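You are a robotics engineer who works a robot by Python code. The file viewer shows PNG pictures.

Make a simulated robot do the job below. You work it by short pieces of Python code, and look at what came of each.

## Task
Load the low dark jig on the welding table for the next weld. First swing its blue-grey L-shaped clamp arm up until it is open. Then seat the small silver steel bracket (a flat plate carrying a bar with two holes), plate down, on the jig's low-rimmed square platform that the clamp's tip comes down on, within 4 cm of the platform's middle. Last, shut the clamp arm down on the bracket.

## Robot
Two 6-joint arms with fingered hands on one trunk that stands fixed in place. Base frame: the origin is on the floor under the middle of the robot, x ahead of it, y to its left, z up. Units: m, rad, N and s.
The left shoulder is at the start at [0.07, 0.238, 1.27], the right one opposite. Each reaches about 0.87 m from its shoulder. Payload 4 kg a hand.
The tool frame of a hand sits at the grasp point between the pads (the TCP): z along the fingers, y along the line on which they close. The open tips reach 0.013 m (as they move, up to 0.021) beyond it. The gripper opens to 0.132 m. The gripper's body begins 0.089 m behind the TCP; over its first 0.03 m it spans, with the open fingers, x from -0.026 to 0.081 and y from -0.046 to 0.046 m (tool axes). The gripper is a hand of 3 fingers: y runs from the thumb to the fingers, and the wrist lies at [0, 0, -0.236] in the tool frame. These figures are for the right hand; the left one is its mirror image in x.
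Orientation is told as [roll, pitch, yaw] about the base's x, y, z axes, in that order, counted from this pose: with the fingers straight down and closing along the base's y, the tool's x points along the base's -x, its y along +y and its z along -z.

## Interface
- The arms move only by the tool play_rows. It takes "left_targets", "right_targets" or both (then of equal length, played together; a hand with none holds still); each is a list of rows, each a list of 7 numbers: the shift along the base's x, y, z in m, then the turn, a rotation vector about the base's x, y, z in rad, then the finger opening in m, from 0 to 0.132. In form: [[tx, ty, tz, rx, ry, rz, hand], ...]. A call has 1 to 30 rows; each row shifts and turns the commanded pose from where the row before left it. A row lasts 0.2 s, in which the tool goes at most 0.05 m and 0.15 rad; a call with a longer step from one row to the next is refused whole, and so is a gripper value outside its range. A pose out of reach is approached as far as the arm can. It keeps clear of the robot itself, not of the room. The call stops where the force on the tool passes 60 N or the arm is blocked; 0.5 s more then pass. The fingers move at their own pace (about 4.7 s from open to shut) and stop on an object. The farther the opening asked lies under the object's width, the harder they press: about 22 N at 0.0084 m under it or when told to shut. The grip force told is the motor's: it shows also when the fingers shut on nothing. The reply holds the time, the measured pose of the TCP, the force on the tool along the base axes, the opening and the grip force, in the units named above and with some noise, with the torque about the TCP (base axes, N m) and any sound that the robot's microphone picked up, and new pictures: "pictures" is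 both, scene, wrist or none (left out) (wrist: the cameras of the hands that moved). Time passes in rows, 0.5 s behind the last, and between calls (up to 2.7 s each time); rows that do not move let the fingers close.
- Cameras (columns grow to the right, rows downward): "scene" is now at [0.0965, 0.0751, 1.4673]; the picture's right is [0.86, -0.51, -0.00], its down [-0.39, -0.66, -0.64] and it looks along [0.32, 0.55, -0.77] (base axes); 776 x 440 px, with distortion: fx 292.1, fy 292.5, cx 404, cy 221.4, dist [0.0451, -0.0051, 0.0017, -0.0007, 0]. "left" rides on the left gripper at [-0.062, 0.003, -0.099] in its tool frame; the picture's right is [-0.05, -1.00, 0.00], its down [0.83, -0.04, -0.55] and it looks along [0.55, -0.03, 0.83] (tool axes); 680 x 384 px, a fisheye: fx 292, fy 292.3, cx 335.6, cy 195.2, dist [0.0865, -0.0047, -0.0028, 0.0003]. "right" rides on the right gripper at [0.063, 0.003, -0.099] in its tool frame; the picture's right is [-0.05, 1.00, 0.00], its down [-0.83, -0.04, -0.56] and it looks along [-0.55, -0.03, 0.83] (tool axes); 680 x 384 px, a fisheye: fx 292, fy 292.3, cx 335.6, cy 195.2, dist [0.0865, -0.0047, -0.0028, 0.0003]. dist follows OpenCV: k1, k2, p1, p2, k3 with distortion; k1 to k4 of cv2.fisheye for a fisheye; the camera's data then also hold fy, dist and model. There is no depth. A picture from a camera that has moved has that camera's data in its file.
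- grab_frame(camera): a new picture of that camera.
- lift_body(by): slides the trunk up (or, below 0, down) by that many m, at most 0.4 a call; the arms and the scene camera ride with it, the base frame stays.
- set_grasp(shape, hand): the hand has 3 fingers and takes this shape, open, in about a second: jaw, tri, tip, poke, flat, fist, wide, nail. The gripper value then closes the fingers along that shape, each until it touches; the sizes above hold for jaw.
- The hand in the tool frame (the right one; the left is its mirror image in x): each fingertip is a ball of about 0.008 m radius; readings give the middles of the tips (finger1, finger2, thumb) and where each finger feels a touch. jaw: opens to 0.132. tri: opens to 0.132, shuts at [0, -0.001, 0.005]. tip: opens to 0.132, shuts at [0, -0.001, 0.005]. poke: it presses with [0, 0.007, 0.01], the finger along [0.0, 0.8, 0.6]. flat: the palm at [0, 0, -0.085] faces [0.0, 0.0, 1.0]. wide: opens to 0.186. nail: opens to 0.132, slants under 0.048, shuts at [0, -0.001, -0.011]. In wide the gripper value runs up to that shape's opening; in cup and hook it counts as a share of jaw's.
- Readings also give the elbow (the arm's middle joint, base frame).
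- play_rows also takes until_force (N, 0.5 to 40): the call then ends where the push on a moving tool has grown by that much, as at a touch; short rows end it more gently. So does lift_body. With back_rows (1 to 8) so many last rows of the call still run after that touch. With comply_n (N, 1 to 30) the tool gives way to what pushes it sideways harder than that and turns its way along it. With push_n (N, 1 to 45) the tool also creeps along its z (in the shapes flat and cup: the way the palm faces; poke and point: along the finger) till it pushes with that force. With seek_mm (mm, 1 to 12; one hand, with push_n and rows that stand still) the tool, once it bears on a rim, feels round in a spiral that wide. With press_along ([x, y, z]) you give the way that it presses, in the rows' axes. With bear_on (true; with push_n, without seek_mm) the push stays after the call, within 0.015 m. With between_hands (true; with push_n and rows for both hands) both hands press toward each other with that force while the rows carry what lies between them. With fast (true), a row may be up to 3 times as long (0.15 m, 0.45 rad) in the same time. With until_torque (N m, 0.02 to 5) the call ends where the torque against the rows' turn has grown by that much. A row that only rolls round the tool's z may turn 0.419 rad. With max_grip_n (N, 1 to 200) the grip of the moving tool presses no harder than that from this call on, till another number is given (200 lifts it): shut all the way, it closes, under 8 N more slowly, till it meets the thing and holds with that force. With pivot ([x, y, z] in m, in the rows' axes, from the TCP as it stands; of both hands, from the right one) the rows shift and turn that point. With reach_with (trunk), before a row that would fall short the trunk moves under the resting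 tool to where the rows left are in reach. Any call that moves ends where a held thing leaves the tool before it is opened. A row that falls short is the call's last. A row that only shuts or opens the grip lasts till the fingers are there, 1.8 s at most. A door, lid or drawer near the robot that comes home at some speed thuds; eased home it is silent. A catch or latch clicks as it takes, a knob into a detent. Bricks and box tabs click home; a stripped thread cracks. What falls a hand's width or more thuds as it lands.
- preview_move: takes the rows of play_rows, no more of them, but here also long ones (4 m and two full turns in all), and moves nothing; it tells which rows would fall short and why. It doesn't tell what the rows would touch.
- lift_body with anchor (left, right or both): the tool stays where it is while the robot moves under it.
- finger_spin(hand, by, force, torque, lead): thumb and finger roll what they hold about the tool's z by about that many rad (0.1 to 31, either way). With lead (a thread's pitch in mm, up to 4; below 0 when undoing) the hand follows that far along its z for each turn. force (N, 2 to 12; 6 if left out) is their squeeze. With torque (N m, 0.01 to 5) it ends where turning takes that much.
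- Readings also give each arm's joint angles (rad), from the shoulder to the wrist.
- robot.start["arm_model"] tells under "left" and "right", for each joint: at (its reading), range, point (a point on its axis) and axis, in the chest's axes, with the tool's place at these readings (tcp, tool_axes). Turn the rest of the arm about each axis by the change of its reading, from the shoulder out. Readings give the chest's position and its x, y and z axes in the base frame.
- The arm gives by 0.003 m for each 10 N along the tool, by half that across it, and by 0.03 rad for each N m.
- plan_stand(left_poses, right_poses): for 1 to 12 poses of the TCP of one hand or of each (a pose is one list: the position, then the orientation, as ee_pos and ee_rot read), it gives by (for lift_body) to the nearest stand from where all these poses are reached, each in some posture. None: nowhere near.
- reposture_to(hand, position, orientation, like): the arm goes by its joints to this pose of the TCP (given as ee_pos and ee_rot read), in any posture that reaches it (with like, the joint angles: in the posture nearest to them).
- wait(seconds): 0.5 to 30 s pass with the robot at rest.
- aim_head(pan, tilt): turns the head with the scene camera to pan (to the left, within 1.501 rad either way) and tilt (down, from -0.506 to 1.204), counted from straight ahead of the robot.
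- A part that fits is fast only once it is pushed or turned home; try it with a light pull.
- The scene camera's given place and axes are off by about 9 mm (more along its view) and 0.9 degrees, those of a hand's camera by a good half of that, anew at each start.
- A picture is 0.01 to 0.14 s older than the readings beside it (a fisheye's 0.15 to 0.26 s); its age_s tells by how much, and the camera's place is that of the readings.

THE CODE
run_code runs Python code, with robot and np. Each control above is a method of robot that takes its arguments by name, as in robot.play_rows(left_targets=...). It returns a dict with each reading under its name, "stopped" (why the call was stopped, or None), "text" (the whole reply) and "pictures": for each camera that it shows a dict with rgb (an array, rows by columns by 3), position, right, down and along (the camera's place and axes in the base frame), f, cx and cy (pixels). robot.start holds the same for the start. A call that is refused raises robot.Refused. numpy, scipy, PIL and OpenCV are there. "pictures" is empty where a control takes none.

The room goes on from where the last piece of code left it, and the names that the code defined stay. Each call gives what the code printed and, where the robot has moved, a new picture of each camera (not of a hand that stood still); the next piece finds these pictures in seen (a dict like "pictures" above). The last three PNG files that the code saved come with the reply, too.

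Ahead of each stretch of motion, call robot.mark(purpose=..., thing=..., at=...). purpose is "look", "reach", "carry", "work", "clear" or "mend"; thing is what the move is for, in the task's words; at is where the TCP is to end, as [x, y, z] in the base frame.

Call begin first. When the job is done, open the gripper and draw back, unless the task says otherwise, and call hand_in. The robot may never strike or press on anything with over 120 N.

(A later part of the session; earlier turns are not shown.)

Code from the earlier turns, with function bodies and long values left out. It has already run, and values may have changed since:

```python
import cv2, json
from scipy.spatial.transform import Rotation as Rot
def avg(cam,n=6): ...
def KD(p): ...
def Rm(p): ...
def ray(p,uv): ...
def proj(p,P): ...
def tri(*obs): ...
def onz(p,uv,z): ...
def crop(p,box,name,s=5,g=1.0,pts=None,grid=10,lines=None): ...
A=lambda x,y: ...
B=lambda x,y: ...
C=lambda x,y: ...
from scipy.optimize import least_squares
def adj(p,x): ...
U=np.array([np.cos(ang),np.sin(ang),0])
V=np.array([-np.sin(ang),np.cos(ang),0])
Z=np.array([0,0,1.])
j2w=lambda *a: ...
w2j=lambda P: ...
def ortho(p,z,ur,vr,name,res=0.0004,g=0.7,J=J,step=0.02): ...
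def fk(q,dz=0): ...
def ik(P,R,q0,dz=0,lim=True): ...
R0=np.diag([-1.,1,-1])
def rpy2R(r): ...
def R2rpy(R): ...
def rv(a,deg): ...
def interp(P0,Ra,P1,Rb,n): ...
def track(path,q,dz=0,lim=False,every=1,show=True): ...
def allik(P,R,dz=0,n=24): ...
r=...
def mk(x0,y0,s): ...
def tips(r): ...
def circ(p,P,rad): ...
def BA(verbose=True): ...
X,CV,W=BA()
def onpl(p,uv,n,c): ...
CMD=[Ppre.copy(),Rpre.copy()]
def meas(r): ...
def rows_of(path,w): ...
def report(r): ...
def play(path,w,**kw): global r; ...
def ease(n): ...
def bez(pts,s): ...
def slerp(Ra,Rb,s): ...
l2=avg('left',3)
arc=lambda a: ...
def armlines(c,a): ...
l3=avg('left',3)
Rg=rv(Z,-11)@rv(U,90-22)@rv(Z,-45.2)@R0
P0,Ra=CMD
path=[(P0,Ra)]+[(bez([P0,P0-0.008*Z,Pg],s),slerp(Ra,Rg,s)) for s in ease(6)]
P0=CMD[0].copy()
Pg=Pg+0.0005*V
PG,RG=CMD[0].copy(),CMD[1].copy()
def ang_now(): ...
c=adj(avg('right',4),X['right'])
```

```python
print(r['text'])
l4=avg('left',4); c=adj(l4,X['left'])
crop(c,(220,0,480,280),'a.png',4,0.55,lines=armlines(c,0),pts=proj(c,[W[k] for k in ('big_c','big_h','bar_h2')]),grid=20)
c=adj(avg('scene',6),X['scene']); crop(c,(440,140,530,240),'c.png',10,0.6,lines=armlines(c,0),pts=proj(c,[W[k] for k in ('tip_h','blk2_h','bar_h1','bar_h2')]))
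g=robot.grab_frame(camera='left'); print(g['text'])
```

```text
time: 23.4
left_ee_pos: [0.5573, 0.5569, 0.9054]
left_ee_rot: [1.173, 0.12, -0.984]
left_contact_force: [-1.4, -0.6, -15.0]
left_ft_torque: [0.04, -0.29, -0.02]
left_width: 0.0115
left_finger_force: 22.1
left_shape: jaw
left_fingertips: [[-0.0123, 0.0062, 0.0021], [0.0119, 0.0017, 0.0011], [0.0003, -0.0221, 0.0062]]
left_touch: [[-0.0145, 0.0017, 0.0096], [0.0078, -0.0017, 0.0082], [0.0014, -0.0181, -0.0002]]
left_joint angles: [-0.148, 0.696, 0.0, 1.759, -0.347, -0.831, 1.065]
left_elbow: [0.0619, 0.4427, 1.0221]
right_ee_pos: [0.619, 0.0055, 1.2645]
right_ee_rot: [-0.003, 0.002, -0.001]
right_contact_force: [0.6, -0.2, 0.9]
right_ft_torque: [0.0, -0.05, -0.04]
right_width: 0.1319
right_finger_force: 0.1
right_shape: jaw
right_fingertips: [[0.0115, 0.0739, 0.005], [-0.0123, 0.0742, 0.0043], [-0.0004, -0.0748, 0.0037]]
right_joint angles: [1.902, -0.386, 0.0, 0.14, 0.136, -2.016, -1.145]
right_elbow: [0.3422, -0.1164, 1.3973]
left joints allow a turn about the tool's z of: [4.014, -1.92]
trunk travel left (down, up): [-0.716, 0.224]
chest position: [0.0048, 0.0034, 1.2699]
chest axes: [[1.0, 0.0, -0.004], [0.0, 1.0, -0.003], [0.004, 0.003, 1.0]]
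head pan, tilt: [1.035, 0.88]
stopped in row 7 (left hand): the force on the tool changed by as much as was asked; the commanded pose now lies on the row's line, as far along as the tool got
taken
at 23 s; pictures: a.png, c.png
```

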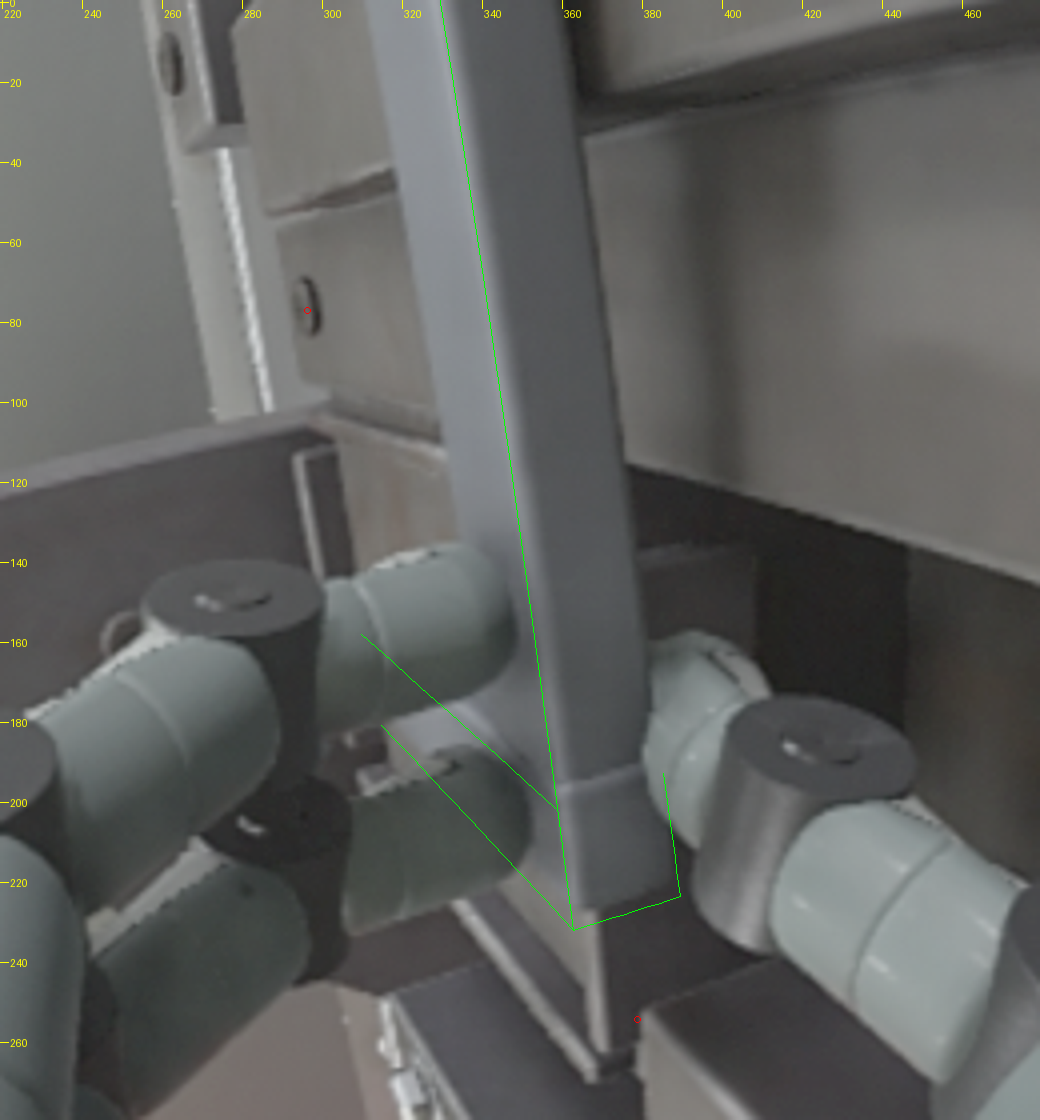

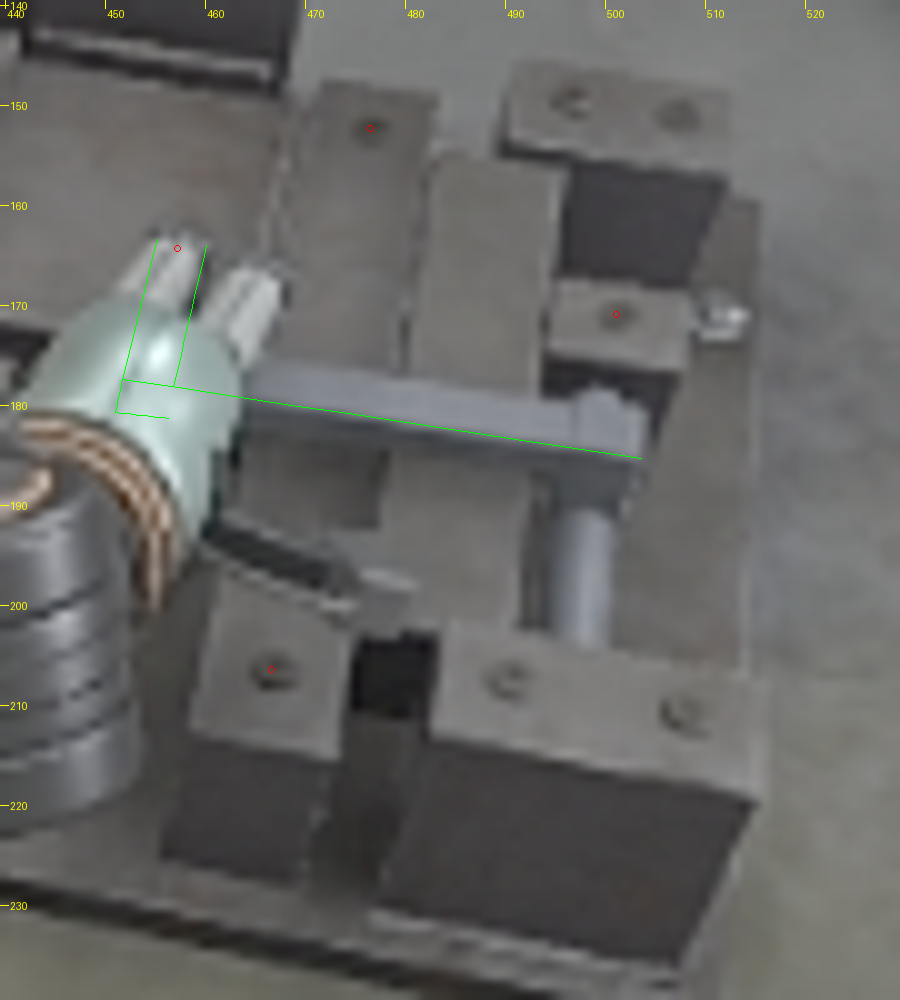

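```python
CMD[:]=arc(7.5); P0,Ra=CMD
play([(P0+0.001*k*Z,Ra) for k in range(1,11)],0.0,until_force=25)
print([w2j(t) for t in tips(r)],ang_now())
l4=avg('left',2); c=adj(l4,X['left'])
crop(c,(220,0,480,280),'a.png',3,0.55,lines=armlines(c,0),pts=proj(c,[W[k] for k in ('big_c','big_h','bar_h2')]),grid=20)
```

```text
stopped None | P(j) [-0.0028  0.7886  0.9066] err [-0.0015  0.0003 -0.0172] rot err [-0.0005 -0.0146  0.0022]
F(j) [  7.1  -1.7 -29.2] T(j) [ 0.27 -0.3   0.08] w 0.0113 grip 22.0 q [-0.157, 0.712, 0.0, 1.778, -0.332, -0.852, 1.072]
   time: 25.9
   left_fingertips: [[-0.0125, 0.0048, 0.0024], [0.0117, 0.0012, -0.0004], [0.0003, -0.0221, 0.0062]]
   left_touch: [[-0.0153, 0.0007, 0.0089], [0.0093, -0.0028, 0.0059], [0.0005, -0.0194, 0.0006]]
   left joints allow a turn about the tool's z of: [4.014, -1.92]
   chest position: [0.0091, 0.0061, 1.2697]
[array([0.0105, 0.7902, 0.9086]), array([-0.0141,  0.7909,  0.9092]), array([-0.0062,  0.7862,  0.884 ])] [-0.039   6.6607  0.1246]
at 26 s; pictures: scene, a.png
```

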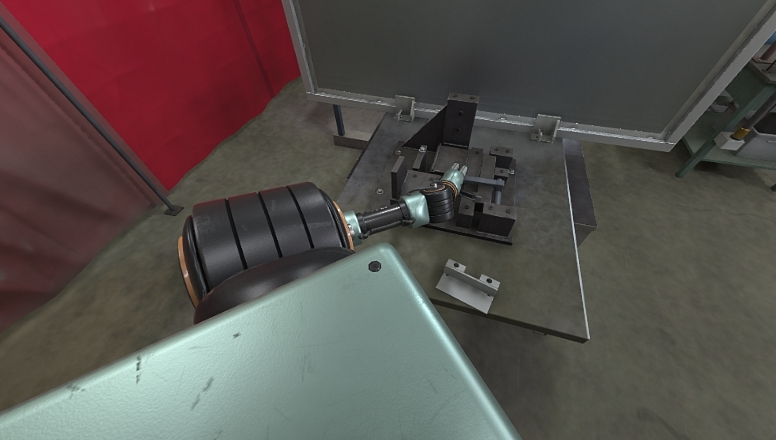

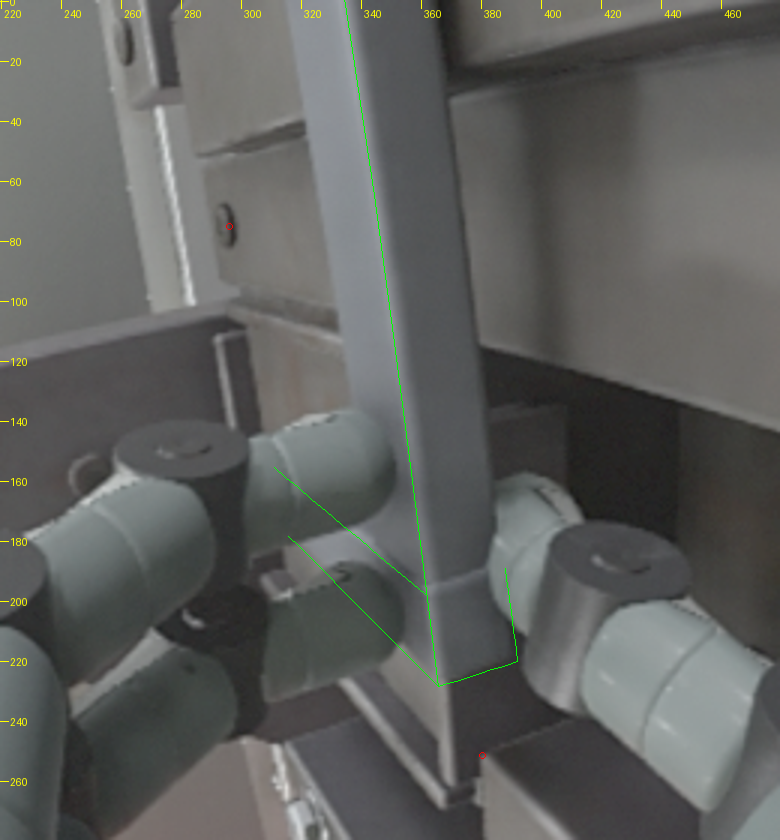

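```python
P0,Ra=CMD; P1=arc(17)[0]
play([(P0+(P1-P0)*k/10,Ra) for k in range(1,11)]+[(P1,Ra)]*3,0.0,until_force=22)
print([w2j(t) for t in tips(r)],ang_now())
l4=avg('left',2); c=adj(l4,X['left'])
crop(c,(220,0,480,280),'a.png',3,0.55,lines=armlines(c,0),pts=proj(c,[W[k] for k in ('big_c','big_h','bar_h2')]),grid=20)
```

```text
stopped None | P(j) [-0.0008  0.7904  0.9115] err [-0.0067  0.002  -0.0214] rot err [-0.0021 -0.0021  0.0067]
F(j) [ -3.8  -3.  -38.5] T(j) [ 0.33 -0.18 -0.03] w 0.0119 grip 22.0 q [-0.145, 0.707, 0.0, 1.792, -0.321, -0.88, 1.04]
   time: 28.7
   left_mean force: [-4.12, 0.5, -39.62]
   left_fingertips: [[-0.0132, -0.0012, -0.0011], [0.0124, -0.0016, -0.0026], [0.0002, -0.0284, 0.0067]]
   left_touch: [[-0.0137, -0.005, 0.005], -, [0.0005, -0.0249, -0.0009]]
   left joints allow a turn about the tool's z of: [4.014, -1.92]
   chest position: [0.0069, 0.0084, 1.2691]
[array([0.0117, 0.7865, 0.9092]), array([-0.0135,  0.7897,  0.9126]), array([-0.0055,  0.786 ,  0.883 ])] [-0.1472  7.3787  0.3758]
at 29 s; pictures: scene, left, a.png
```

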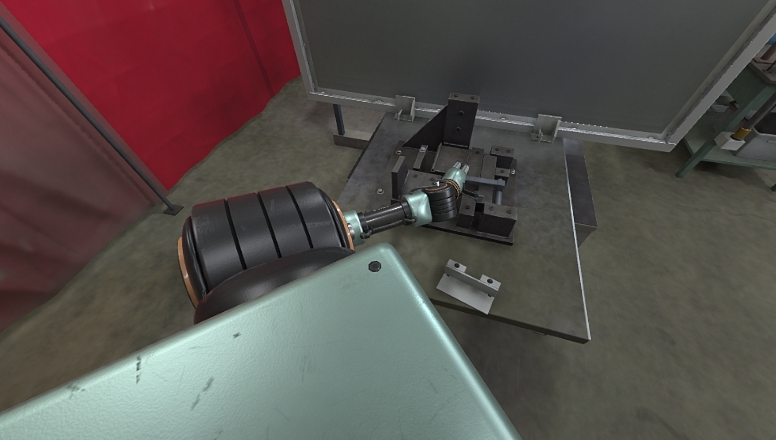

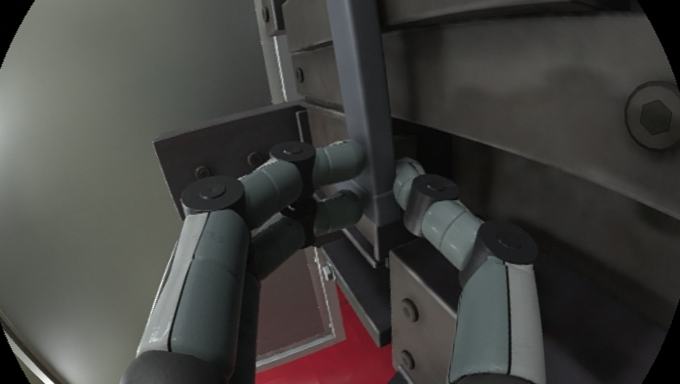

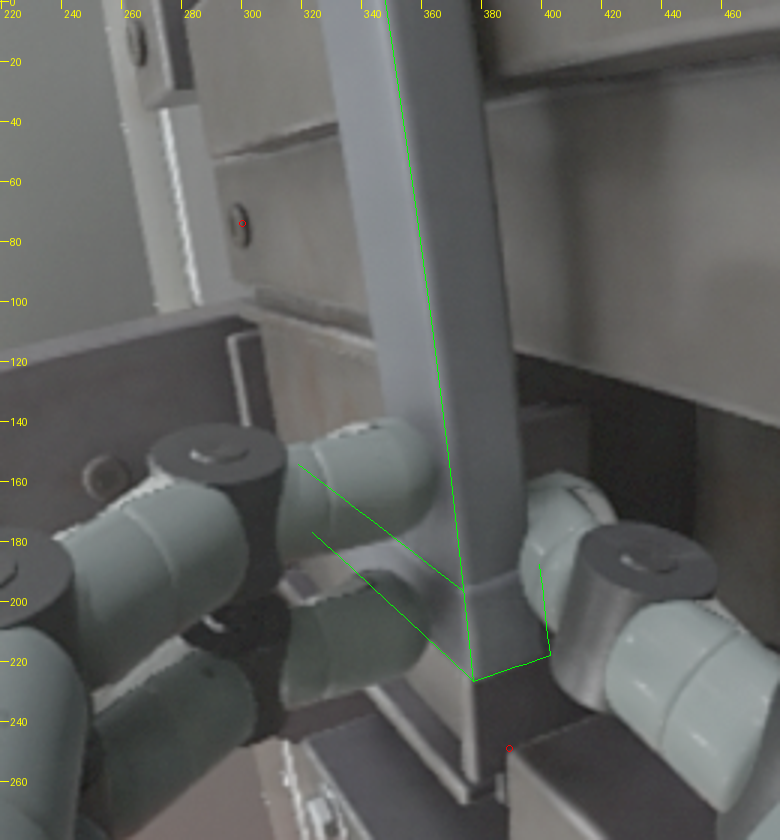

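```python
la=avg('left',4)
r=robot.wait(seconds=3); report(r)
lb=avg('left',4)
def shift(a,b,box):
    f=lambda p:cv2.cvtColor(p['rgb'],cv2.COLOR_RGB2GRAY).astype(np.float32)
    A_=f(a)[box[1]:box[3],box[0]:box[2]]; Wm=np.array([[1,0,box[0]],[0,1,box[1]]],np.float32)
    cc,Wm=cv2.findTransformECC(A_,f(b),Wm,cv2.MOTION_TRANSLATION,(3,100,1e-5),None,1); return (Wm[:,2]-box[:2]).round(2),round(cc,3)
for n,bx in dict(arm=(368,188,392,230),armedge=(345,95,400,135),bigc=(380,240,420,320),barh=(290,60,312,90),upr=(150,130,200,170)).items(): print(n,shift(la,lb,bx))
crop(lb,(200,0,680,384),'a.png',2,0.5,grid=40)
c=avg('right',8); crop(c,(540,20,660,140),'b.png',8,0.6)
```

```text
stopped None | P(j) [-0.0007  0.7905  0.9115] err [-0.0066  0.0021 -0.0214] rot err [-0.0023 -0.0031  0.0057]
F(j) [ -5.6  -3.3 -37.7] T(j) [ 0.35 -0.14 -0.04] w 0.0119 grip 22.3 q [-0.141, 0.703, 0.0, 1.791, -0.321, -0.88, 1.035]
   time: 31.7
   left_mean force: [-5.53, 1.5, -38.35]
   left_fingertips: [[-0.0132, -0.0012, -0.0011], [0.0124, -0.0016, -0.0026], [0.0002, -0.0284, 0.0067]]
   left_touch: [[-0.0144, -0.0051, 0.0051], -, [0.0012, -0.0246, -0.0009]]
   chest position: [0.0064, 0.0084, 1.2691]
arm (array([0.06, 0.37]), 0.997)
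armedge (array([-0.17,  0.14]), 0.999)
bigc (array([0.24, 0.14]), 0.998)
barh (array([-0.09,  0.12]), 0.995)
upr (array([0.16, 0.44]), 0.996)
at 32 s; pictures: scene, a.png, b.png
```

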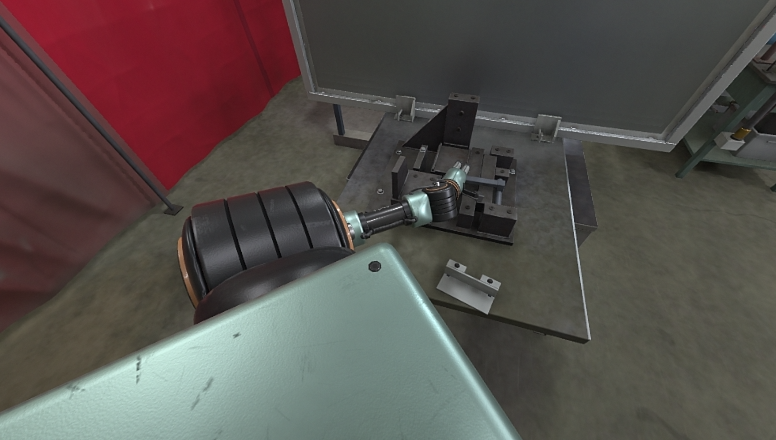

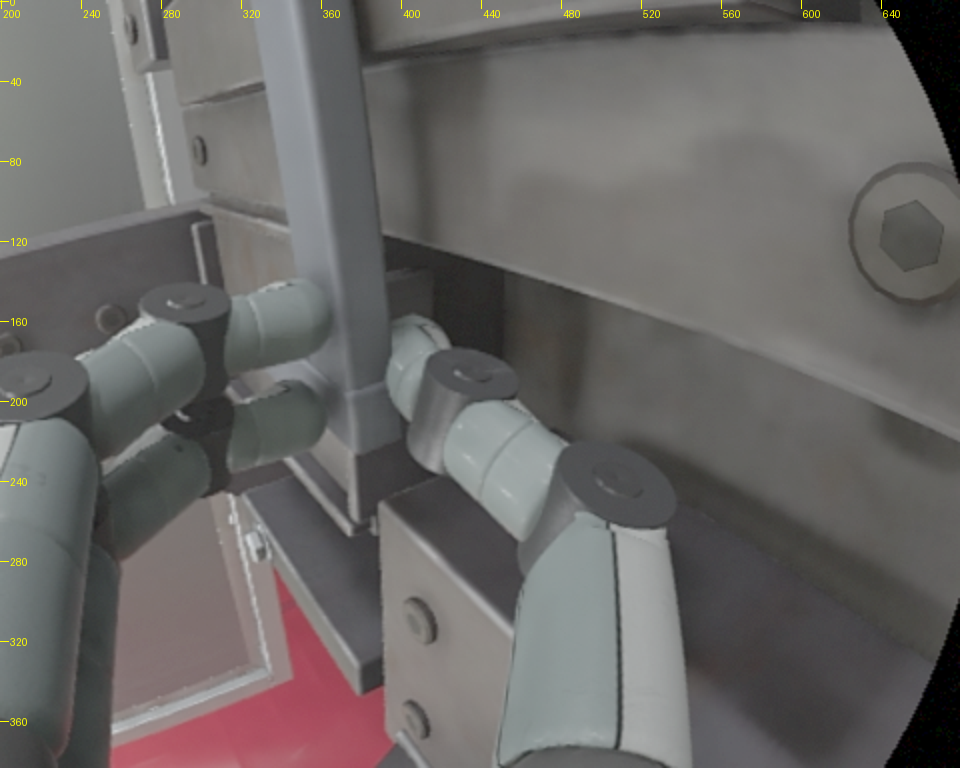

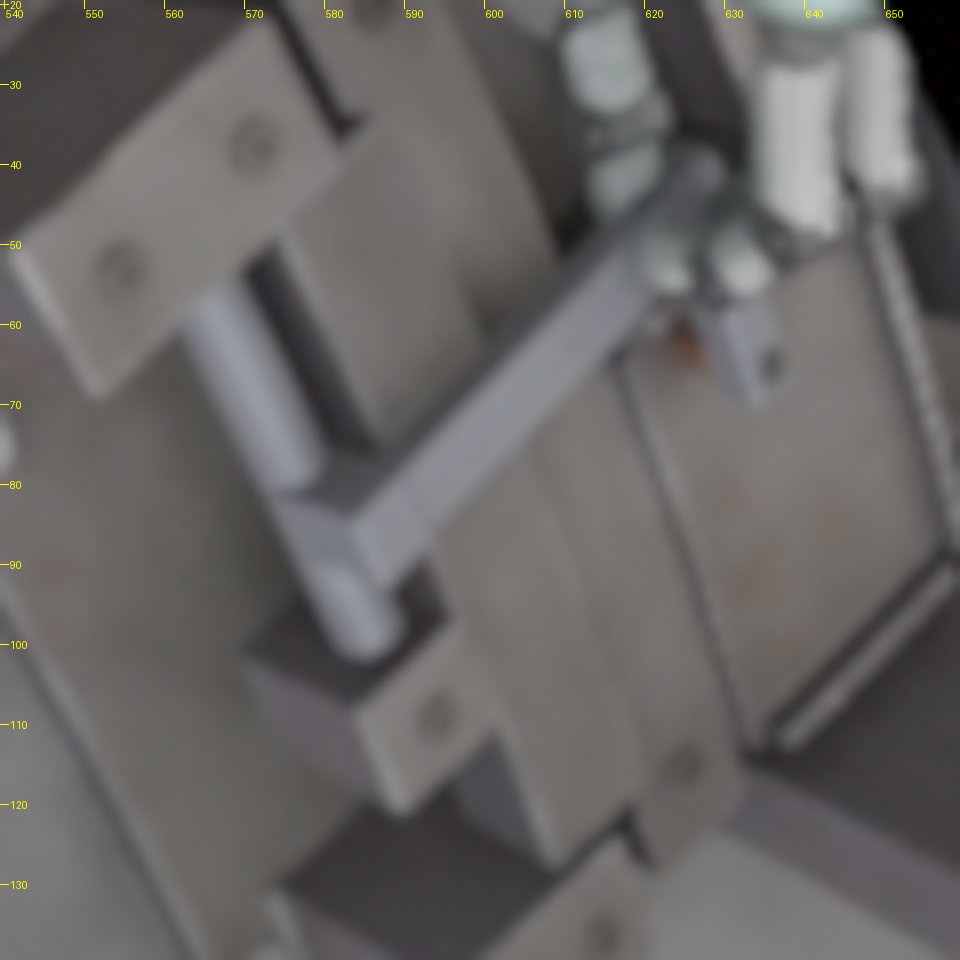

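```python
def patch(c,P,e1,e2,h1,h2,res):
    a_,b_=np.meshgrid(np.arange(-h1,h1+1e-9,res),np.arange(-h2,h2+1e-9,res))
    q=proj(c,P+a_.reshape(-1,1)*e1+b_.reshape(-1,1)*e2).reshape(*a_.shape,2).astype(np.float32)
    return cv2.remap(cv2.cvtColor(c['rgb'],cv2.COLOR_RGB2GRAY).astype(np.float32),q[...,0],q[...,1],cv2.INTER_CUBIC)
def pshift(ca,cb,P,e1,e2,h1,h2,res=0.0002,m=0.004):
    A_=patch(ca,P,e1,e2,h1,h2,res);B_=patch(cb,P,e1,e2,h1+m,h2+m,res)
    cc=cv2.matchTemplate(B_,A_,cv2.TM_CCOEFF_NORMED); _,_,_,loc=cv2.minMaxLoc(cc)
    Wm=np.array([[1,0,loc[0]],[0,1,loc[1]]],np.float32)
    s,Wm=cv2.findTransformECC(A_,B_,Wm,cv2.MOTION_TRANSLATION,(3,100,1e-5),None,1)
    return Wm[:,2]*res-m,s
big2=onz(CV['l1'],(413,270),0.8857)
FE=dict(bar_h1=(W['bar_h1'],U,V,.004,.004),bar_h2=(W['bar_h2'],U,Z,.01,.005),big_h=(W['big_h'],U,V,.009,.009),big2=(big2,U,V,.009,.009),big_c=(W['big_c'],V,Z,.003,.003),bolt_m=(W['bolt_m'],(U+V)/2**.5,Z,.008,.006))
def refine(ca,cb):
    ob=[]
    for k,(P,e1,e2,h1,h2) in FE.items():
        try: d,s=pshift(ca,cb,P,e1,e2,h1,h2)
        except Exception as ex: continue
        if s>0.85: ob.append((k,P,proj(cb,P+d[0]*e1+d[1]*e2)[0]))
    f=lambda x:np.r_[(proj(adj(cb,x),[o[1] for o in ob])-[o[2] for o in ob]).ravel()/0.15,x[:3]/0.003,x[3:]/0.001]
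    o=least_squares(f,np.zeros(6),x_scale=1e-3,loss='soft_l1'); print([k[0] for k in ob],o.x,(o.fun[:-6]*0.15).round(2))
    return adj(cb,o.x)
c2=adj(l2,X['left']);c3=adj(l3,X['left']);cb=adj(lb,X['left'])
for n,(p,q) in {'l2->l3':(c2,c3),'l3->now':(c3,cb),'l2->now':(c2,cb)}.items():
    q=refine(p,q)
    print(n,'corner du,dz',pshift(p,q,j2w(-0.012,0.7774,0.897),U,Z,0.009,0.005))
    for u in (0.02,0.04,0.055):
        pa=patch(p,j2w(u,0.778,0.898),U,Z,0.003,0.012,0.0001).mean(1); pb=patch(q,j2w(u,0.778,0.898),U,Z,0.003,0.012,0.0001).mean(1)
        from scipy.ndimage import gaussian_filter1d as gf
        print('   u',u,'top edge z',[round(0.886+0.0001*(130+np.argmax(gf(x,4,order=1)[130:220])),4) for x in (pa,pb)])
```

```text
['bar_h2', 'big_h', 'big2', 'big_c'] [-0.0008  0.0012  0.0006  0.0001 -0.0013  0.002 ] [-0.01  0.06 -0.19  0.19  0.01 -0.03  0.19 -0.35]
l2->l3 corner du,dz (array([-0.0131, -0.0001], dtype=float32), 0.9107340584114403)
   u 0.02 top edge z [np.float64(0.9013), np.float64(0.9013)]
   u 0.04 top edge z [np.float64(0.902), np.float64(0.9022)]
   u 0.055 top edge z [np.float64(0.9026), np.float64(0.9027)]
['bar_h1', 'bar_h2', 'big_h', 'big2', 'big_c', 'bolt_m'] [ 0.0028 -0.0001 -0.0011  0.0001  0.0004 -0.0007] [-0.04 -0.02 -0.07 -0.21  0.01  0.04 -0.08 -0.03  0.38  0.36  0.02 -0.03]
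l3->now corner du,dz (array([0.0007, 0.0001], dtype=float32), 0.8280884172801316)
   u 0.02 top edge z [np.float64(0.9017), np.float64(0.9018)]
   u 0.04 top edge z [np.float64(0.9026), np.float64(0.9029)]
   u 0.055 top edge z [np.float64(0.903), np.float64(0.9033)]
['bar_h2', 'big_h', 'big2', 'big_c'] [ 0.0025  0.0001 -0.0002  0.0006 -0.0009  0.0011] [-0.03  0.02 -0.21  0.11  0.01 -0.06  0.33 -0.08]
l2->now corner du,dz (array([0.0007, 0.0002], dtype=float32), 0.867837691694953)
   u 0.02 top edge z [np.float64(0.9013), np.float64(0.9013)]
   u 0.04 top edge z [np.float64(0.902), np.float64(0.9024)]
   u 0.055 top edge z [np.float64(0.9026), np.float64(0.9028)]
at 32 s; pictures: none, as the robot has not moved
```

```python
P0,Ra=CMD; P1=P0+0.010*Z-0.002*U
play([(P0+(P1-P0)*k/10,Ra) for k in range(1,11)]+[(P1,Ra)]*3,0.0,until_force=20)
print([w2j(t) for t in tips(r)],ang_now())
l5=avg('left',2); c=adj(l5,X['left'])
crop(c,(220,0,480,280),'a.png',3,0.55,lines=armlines(c,0),pts=proj(c,[W[k] for k in ('big_c','big_h','bar_h2')]),grid=20)
```

```text
stopped stopped in row 8 (left hand): the held thing left the tool; the commanded pose is now the measured one | P(j) [-0.0009  0.7883  0.9094] err [0. 0. 0.] rot err [0. 0. 0.]
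F(j) [ -0.8  -2.3 -21.9] T(j) [ 0.28 -0.22 -0.04] w 0.011 grip 21.7 q [-0.147, 0.702, 0.0, 1.78, -0.337, -0.862, 1.059]
   time: 34.1
   left_fingertips: [[-0.0122, 0.0008, -0.0004], [0.0124, -0.0016, -0.0026], [-0.0001, -0.0256, 0.0063]]
   left_touch: [[-0.0165, -0.0035, 0.0065], -, [0.001, -0.023, 0.0002]]
   left joints allow a turn about the tool's z of: [4.014, -1.92]
   chest position: [0.0067, 0.0052, 1.2703]
   stopped in row 8 (left hand): the held thing left the tool; the commanded pose is now the measured one
[array([0.0111, 0.786 , 0.9089]), array([-0.0136,  0.7876,  0.9104]), array([-0.0046,  0.7847,  0.8835])] [0.3214 6.8214 0.4503]
at 34 s; pictures: scene, a.png
```

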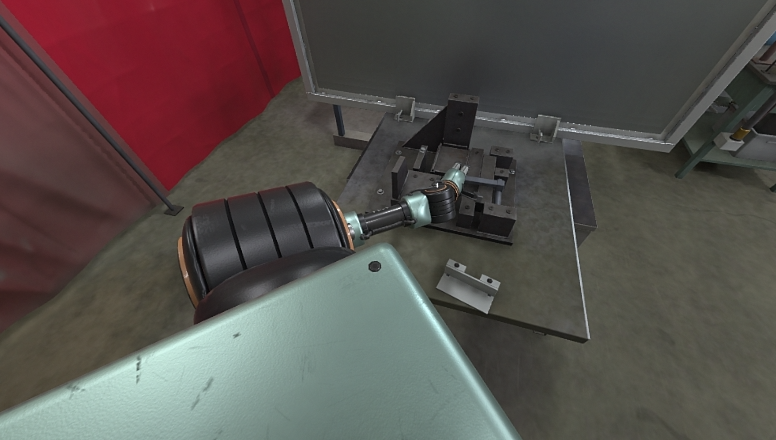

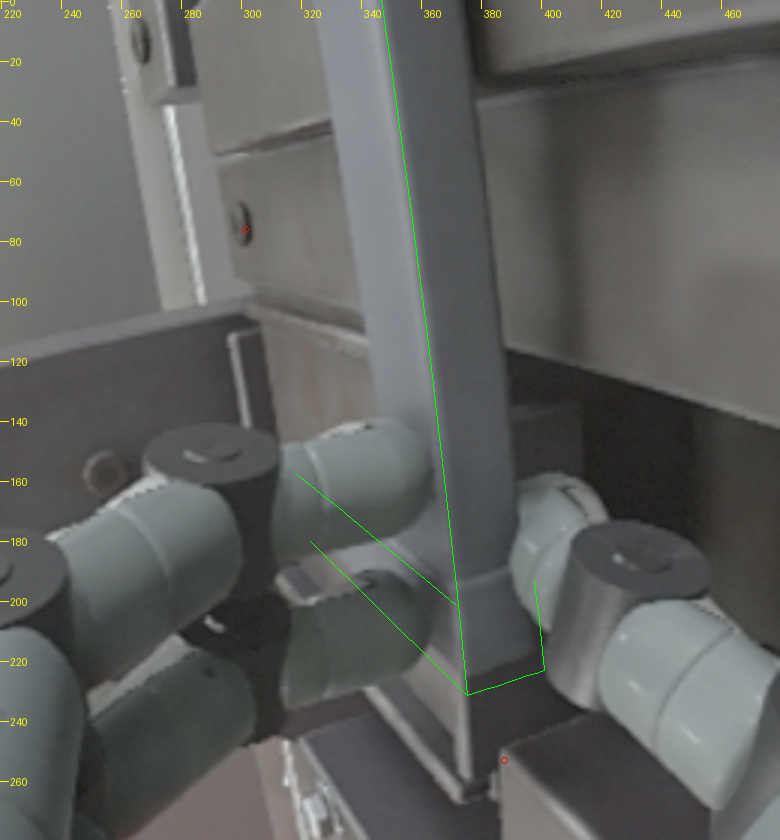

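```python
robot.mark(purpose='mend',thing='clamp arm',at=(PG+0.022*V-0.008*U+0.006*Z).tolist())
P0,Ra=CMD
play([(P0-0.014*Z*s,slerp(Ra,RG,s)) for s in ease(5)],[0,0,0,0.03,0.03])
print([w2j(t) for t in tips(r)],ang_now())
crop(l2,(340,70,420,150),'a.png',10,0.5)
```

```text
stopped None | P(j) [-0.001   0.7866  0.903 ] err [-0.0001 -0.0017  0.0076] rot err [-0.0089  0.0058 -0.0011]
F(j) [ 0.1  0.4 -0.8] T(j) [ 0.01  0.01 -0.03] w 0.0307 grip 0.1 q [-0.173, 0.724, 0.0, 1.754, -0.326, -0.777, 1.192]
   time: 36.2
   left_fingertips: [[-0.0122, 0.0225, 0.0045], [0.0118, 0.0232, 0.0046], [-0.0009, -0.0242, 0.0044]]
   left joints allow a turn about the tool's z of: [4.189, -1.745]
   chest position: [0.0032, 0.002, 1.2691]
[array([0.0135, 0.7968, 0.922 ]), array([-0.01  ,  0.8017,  0.9227]), array([-0.0013,  0.7813,  0.879 ])] [-0.5086  0.3327 -0.0633]
at 36 s; pictures: scene, right, left, a.png
```

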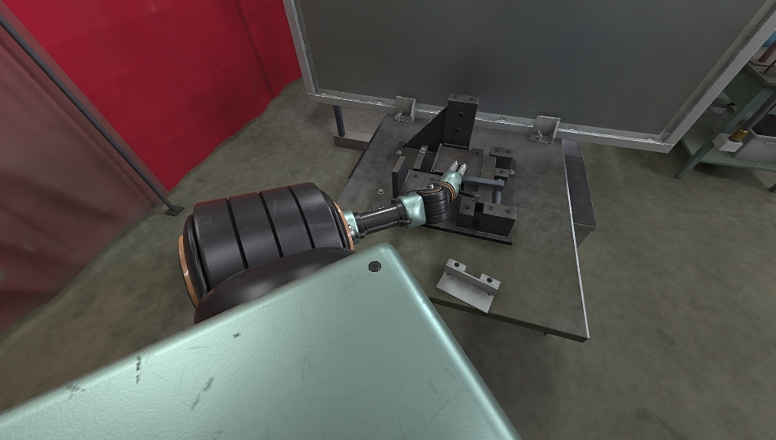

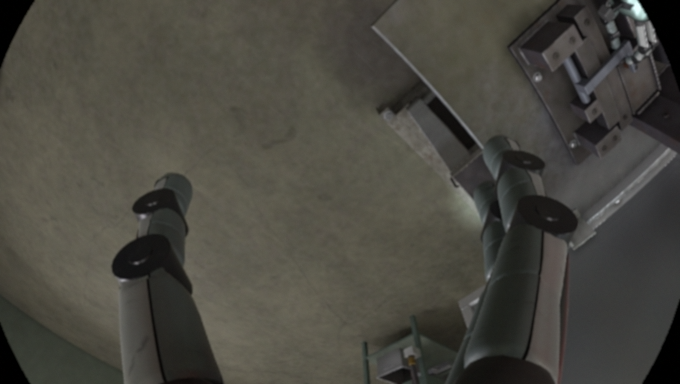

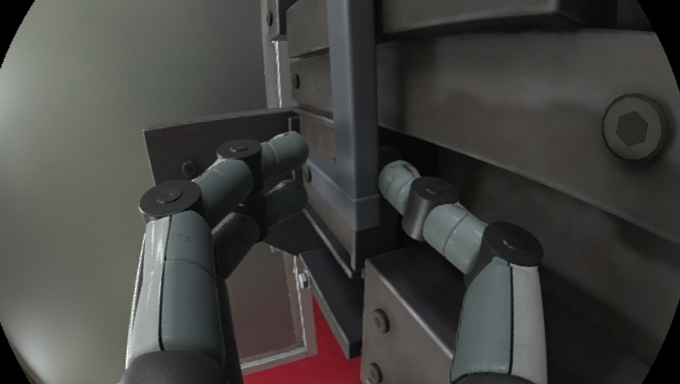

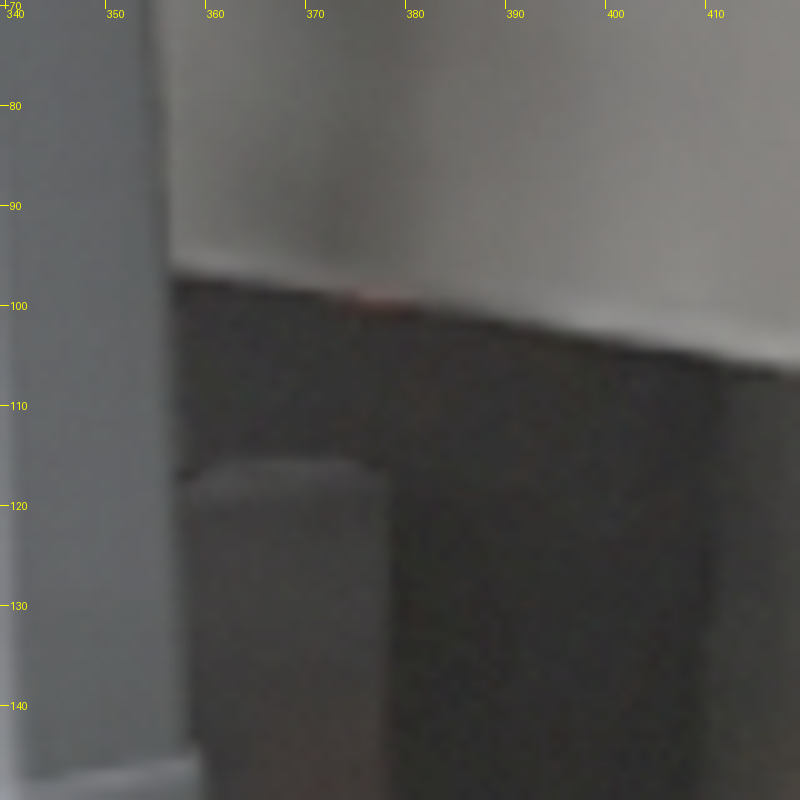

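```python
CMD[:]=meas(r); P0,Ra=CMD
P1=P0+j2w(-0.0115,0.027,-0.0015)
robot.mark(purpose='work',thing='clamp arm',at=(P1+0.018*Z).tolist())
play([(P0+(P1-P0)*s,slerp(Ra,RG,s)) for s in ease(7)]+[(P1+0.0015*k*Z,RG) for k in range(1,13)],0.03,until_force=22)
print([w2j(t) for t in tips(r)],ang_now())
l5=avg('left',2); c=adj(l5,X['left'])
crop(c,(220,0,480,280),'a.png',3,0.55,lines=armlines(c,0),pts=proj(c,[W[k] for k in ('big_c','big_h','bar_h2')]),grid=20)
c=avg('right',4); crop(c,(540,20,660,140),'b.png',7,0.6)
```

```text
stopped stopped in row 19 (left hand): the force on the tool changed by as much as was asked; the commanded pose now lies on the row's line, as far along as the tool got | P(j) [-0.012   0.8133  0.9075] err [0. 0. 0.] rot err [0. 0. 0.]
F(j) [ -0.3  -3.6 -18.4] T(j) [ 0.25 -0.06  0.03] w 0.0311 grip 0.1 q [-0.141, 0.768, 0.0, 1.684, -0.312, -0.721, 1.225]
   time: 40.8
   left_fingertips: [[-0.0122, 0.0225, 0.0045], [0.0118, 0.0232, 0.0046], [0.0005, -0.0262, 0.0041]]
   left_touch: [-, -, [-0.0002, -0.028, -0.0178]]
   left joints allow a turn about the tool's z of: [4.189, -1.745]
   chest position: [0.0068, 0.0041, 1.2701]
   stopped in row 19 (left hand): the force on the tool changed by as much as was asked; the commanded pose now lies on the row's line, as far along as the tool got
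[array([0.0022, 0.8232, 0.9268]), array([-0.0213,  0.828 ,  0.9274]), array([-0.0135,  0.8077,  0.8816])] [ 0.5401 -0.2789  0.2229]
at 41 s; pictures: scene, left, a.png, b.png
```

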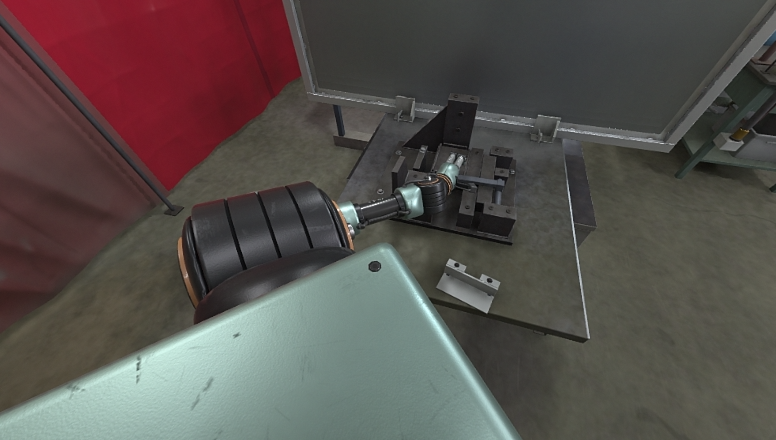

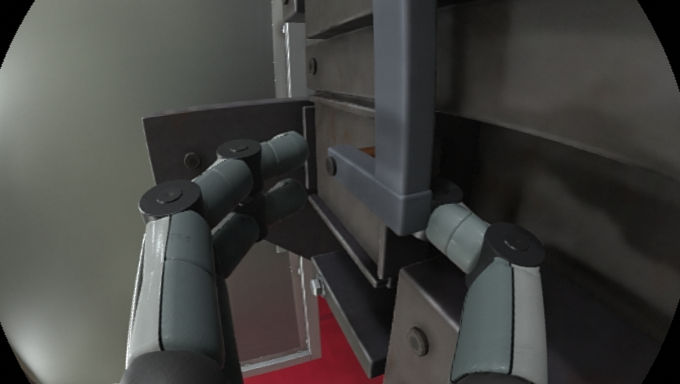

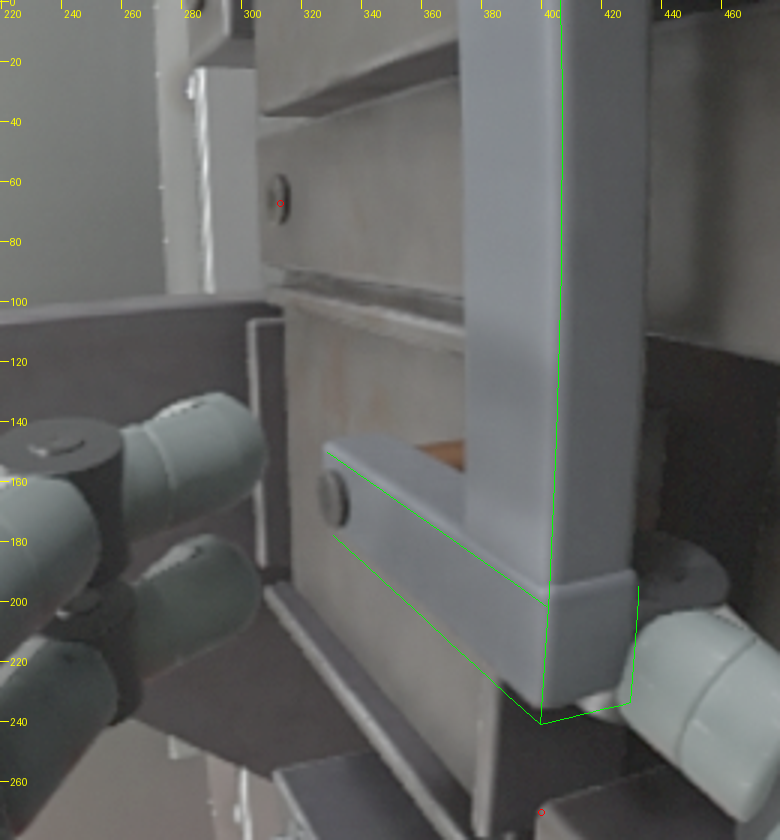

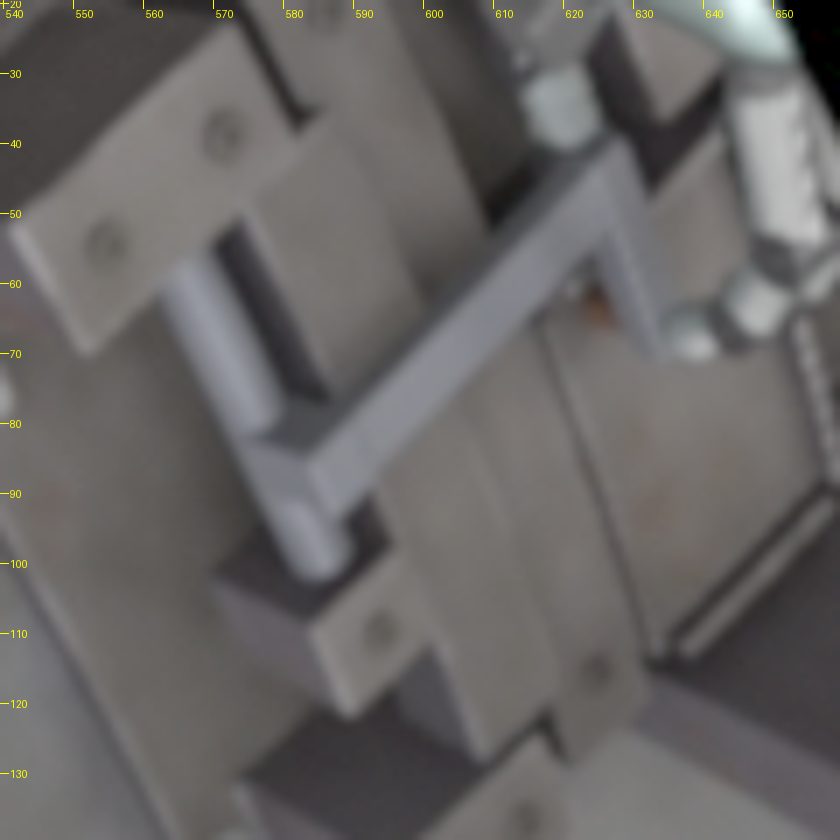

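```python
CMD[:]=[P1+0.017*Z,RG]; P0,Ra=CMD
R2=rv(Z,-7)@rv(U,90-14)@rv(Z,-45.2)@R0
P2=j2w(-0.013,0.813,0.881)-R2@np.array([0,-0.021,0.004])
print(w2j(P2))
play([(bez([P0,P0-0.014*Z,P2],s),slerp(Ra,R2,s)) for s in ease(8)],[0.03]*5+[0.024]*3)
if np.linalg.norm(r['left_contact_force'])<8:
    play([(P2+0.0015*k*Z+0.0002*k*V,R2) for k in range(1,13)],0.024,until_force=30)
print([w2j(t) for t in tips(r)],ang_now())
l5=avg('left',2); c=adj(l5,X['left'])
crop(c,(220,0,480,280),'a.png',3,0.55,lines=armlines(c,0),pts=proj(c,[W[k] for k in ('big_c','big_h','bar_h2')]),grid=20)
```

```text
[-0.0129  0.8142  0.9023]
stopped None | P(j) [-0.0122  0.8103  0.9006] err [ 0.0007 -0.0039 -0.0017] rot err [ 0.004  -0.0045  0.0001]
F(j) [ -2.6 -10.9   2. ] T(j) [-0.21  0.05  0.1 ] w 0.0242 grip 0.0 q [-0.106, 0.627, 0.0, 1.597, -0.67, -0.681, 1.414]
   time: 42.9
   left_fingertips: [[-0.0115, 0.0199, 0.0049], [0.0118, 0.0207, 0.0051], [0.0004, -0.0208, 0.005]]
   left_touch: [-, -, [0.0046, -0.0214, 0.0133]]
   left joints allow a turn about the tool's z of: [4.363, -1.571]
   chest position: [-0.0006, 0.0007, 1.2701]
[array([0.0003, 0.8183, 0.9188]), array([-0.0227,  0.8216,  0.9194]), array([-0.0125,  0.8103,  0.8792])] [ 8.1249 -1.5183  4.0131]
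at 43 s; pictures: scene, right, left, a.png
```

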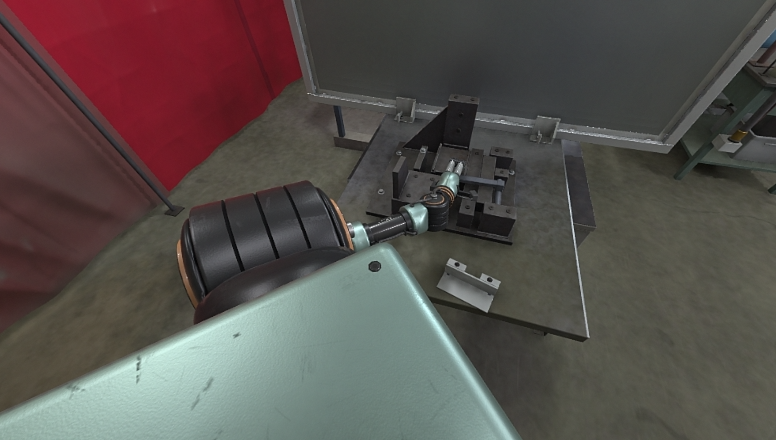

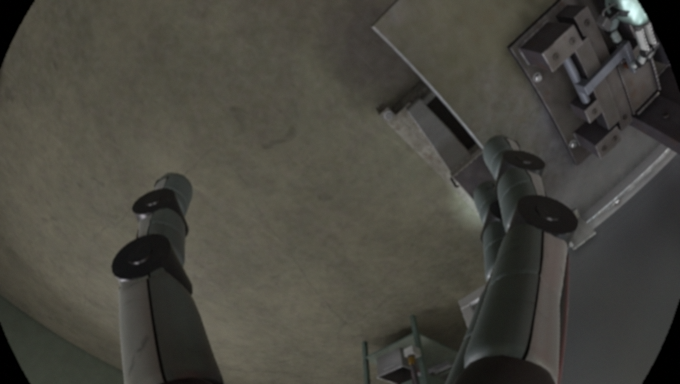

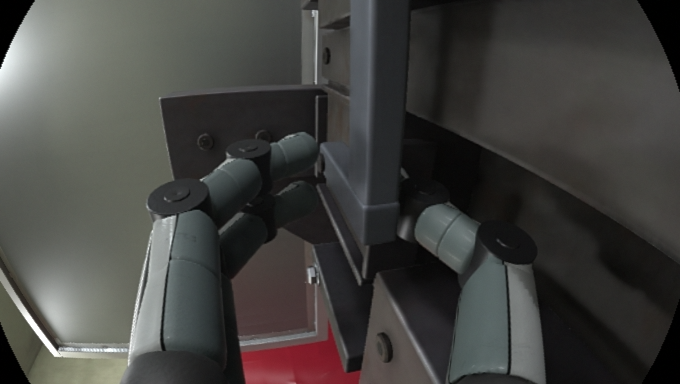

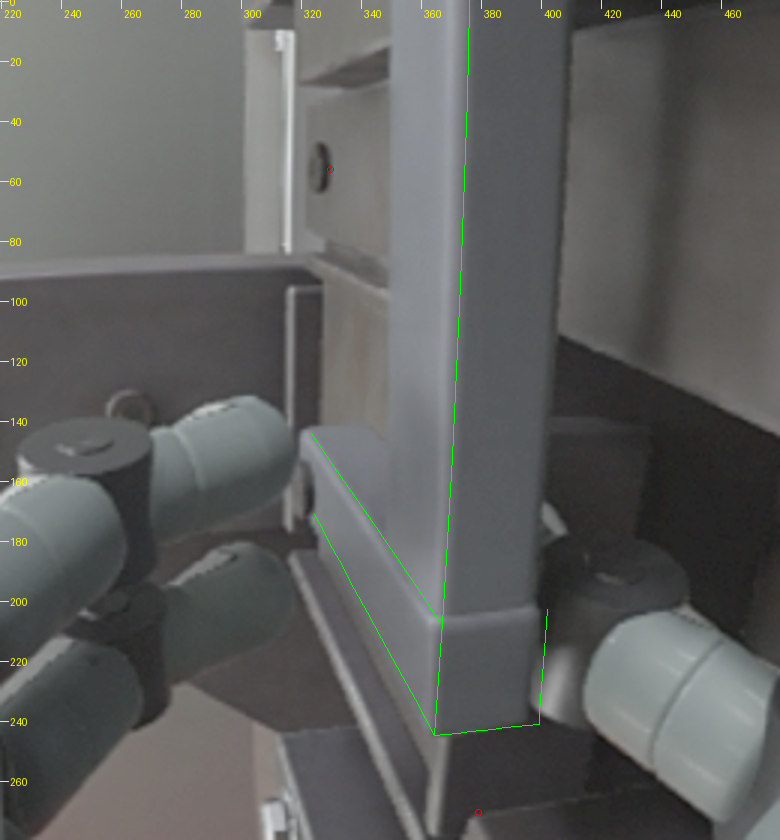

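```python
P0,Ra=CMD; P3=P0-0.0045*V
play([(P0-0.0025*V,Ra),(P3,Ra)]+[(P3+0.0015*k*Z+0.0001*k*V,R2) for k in range(1,15)],0.024,until_force=35)
print([w2j(t) for t in tips(r)],ang_now())
l5=avg('left',2); c=adj(l5,X['left'])
crop(c,(220,0,480,280),'a.png',3,0.55,lines=armlines(c,0),pts=proj(c,[W[k] for k in ('big_c','big_h','bar_h2')]),grid=20)
c=avg('right',4); crop(c,(540,20,660,140),'b.png',7,0.6)
```

```text
stopped None | P(j) [-0.0135  0.8114  0.9083] err [-0.0007  0.0003 -0.015 ] rot err [-0.0064 -0.0073  0.003 ]
F(j) [  3.4  -3.1 -16. ] T(j) [ 0.   -0.13  0.01] w 0.026 grip 0.0 q [-0.131, 0.663, 0.0, 1.649, -0.616, -0.721, 1.4]
   time: 46.6
   left_fingertips: [[-0.0115, 0.0199, 0.0049], [0.0118, 0.0207, 0.0051], [-0.0001, -0.0267, 0.005]]
   left_touch: [-, -, [0.0, -0.0207, 0.0046]]
   left joints allow a turn about the tool's z of: [4.363, -1.571]
   chest position: [0.0068, 0.0037, 1.2694]
[array([-0.0011,  0.8196,  0.9265]), array([-0.0242,  0.8228,  0.927 ]), array([-0.0134,  0.8096,  0.8812])] [ 7.5257 -1.6435  4.1999]
at 47 s; pictures: scene, right, left, a.png, b.png
```

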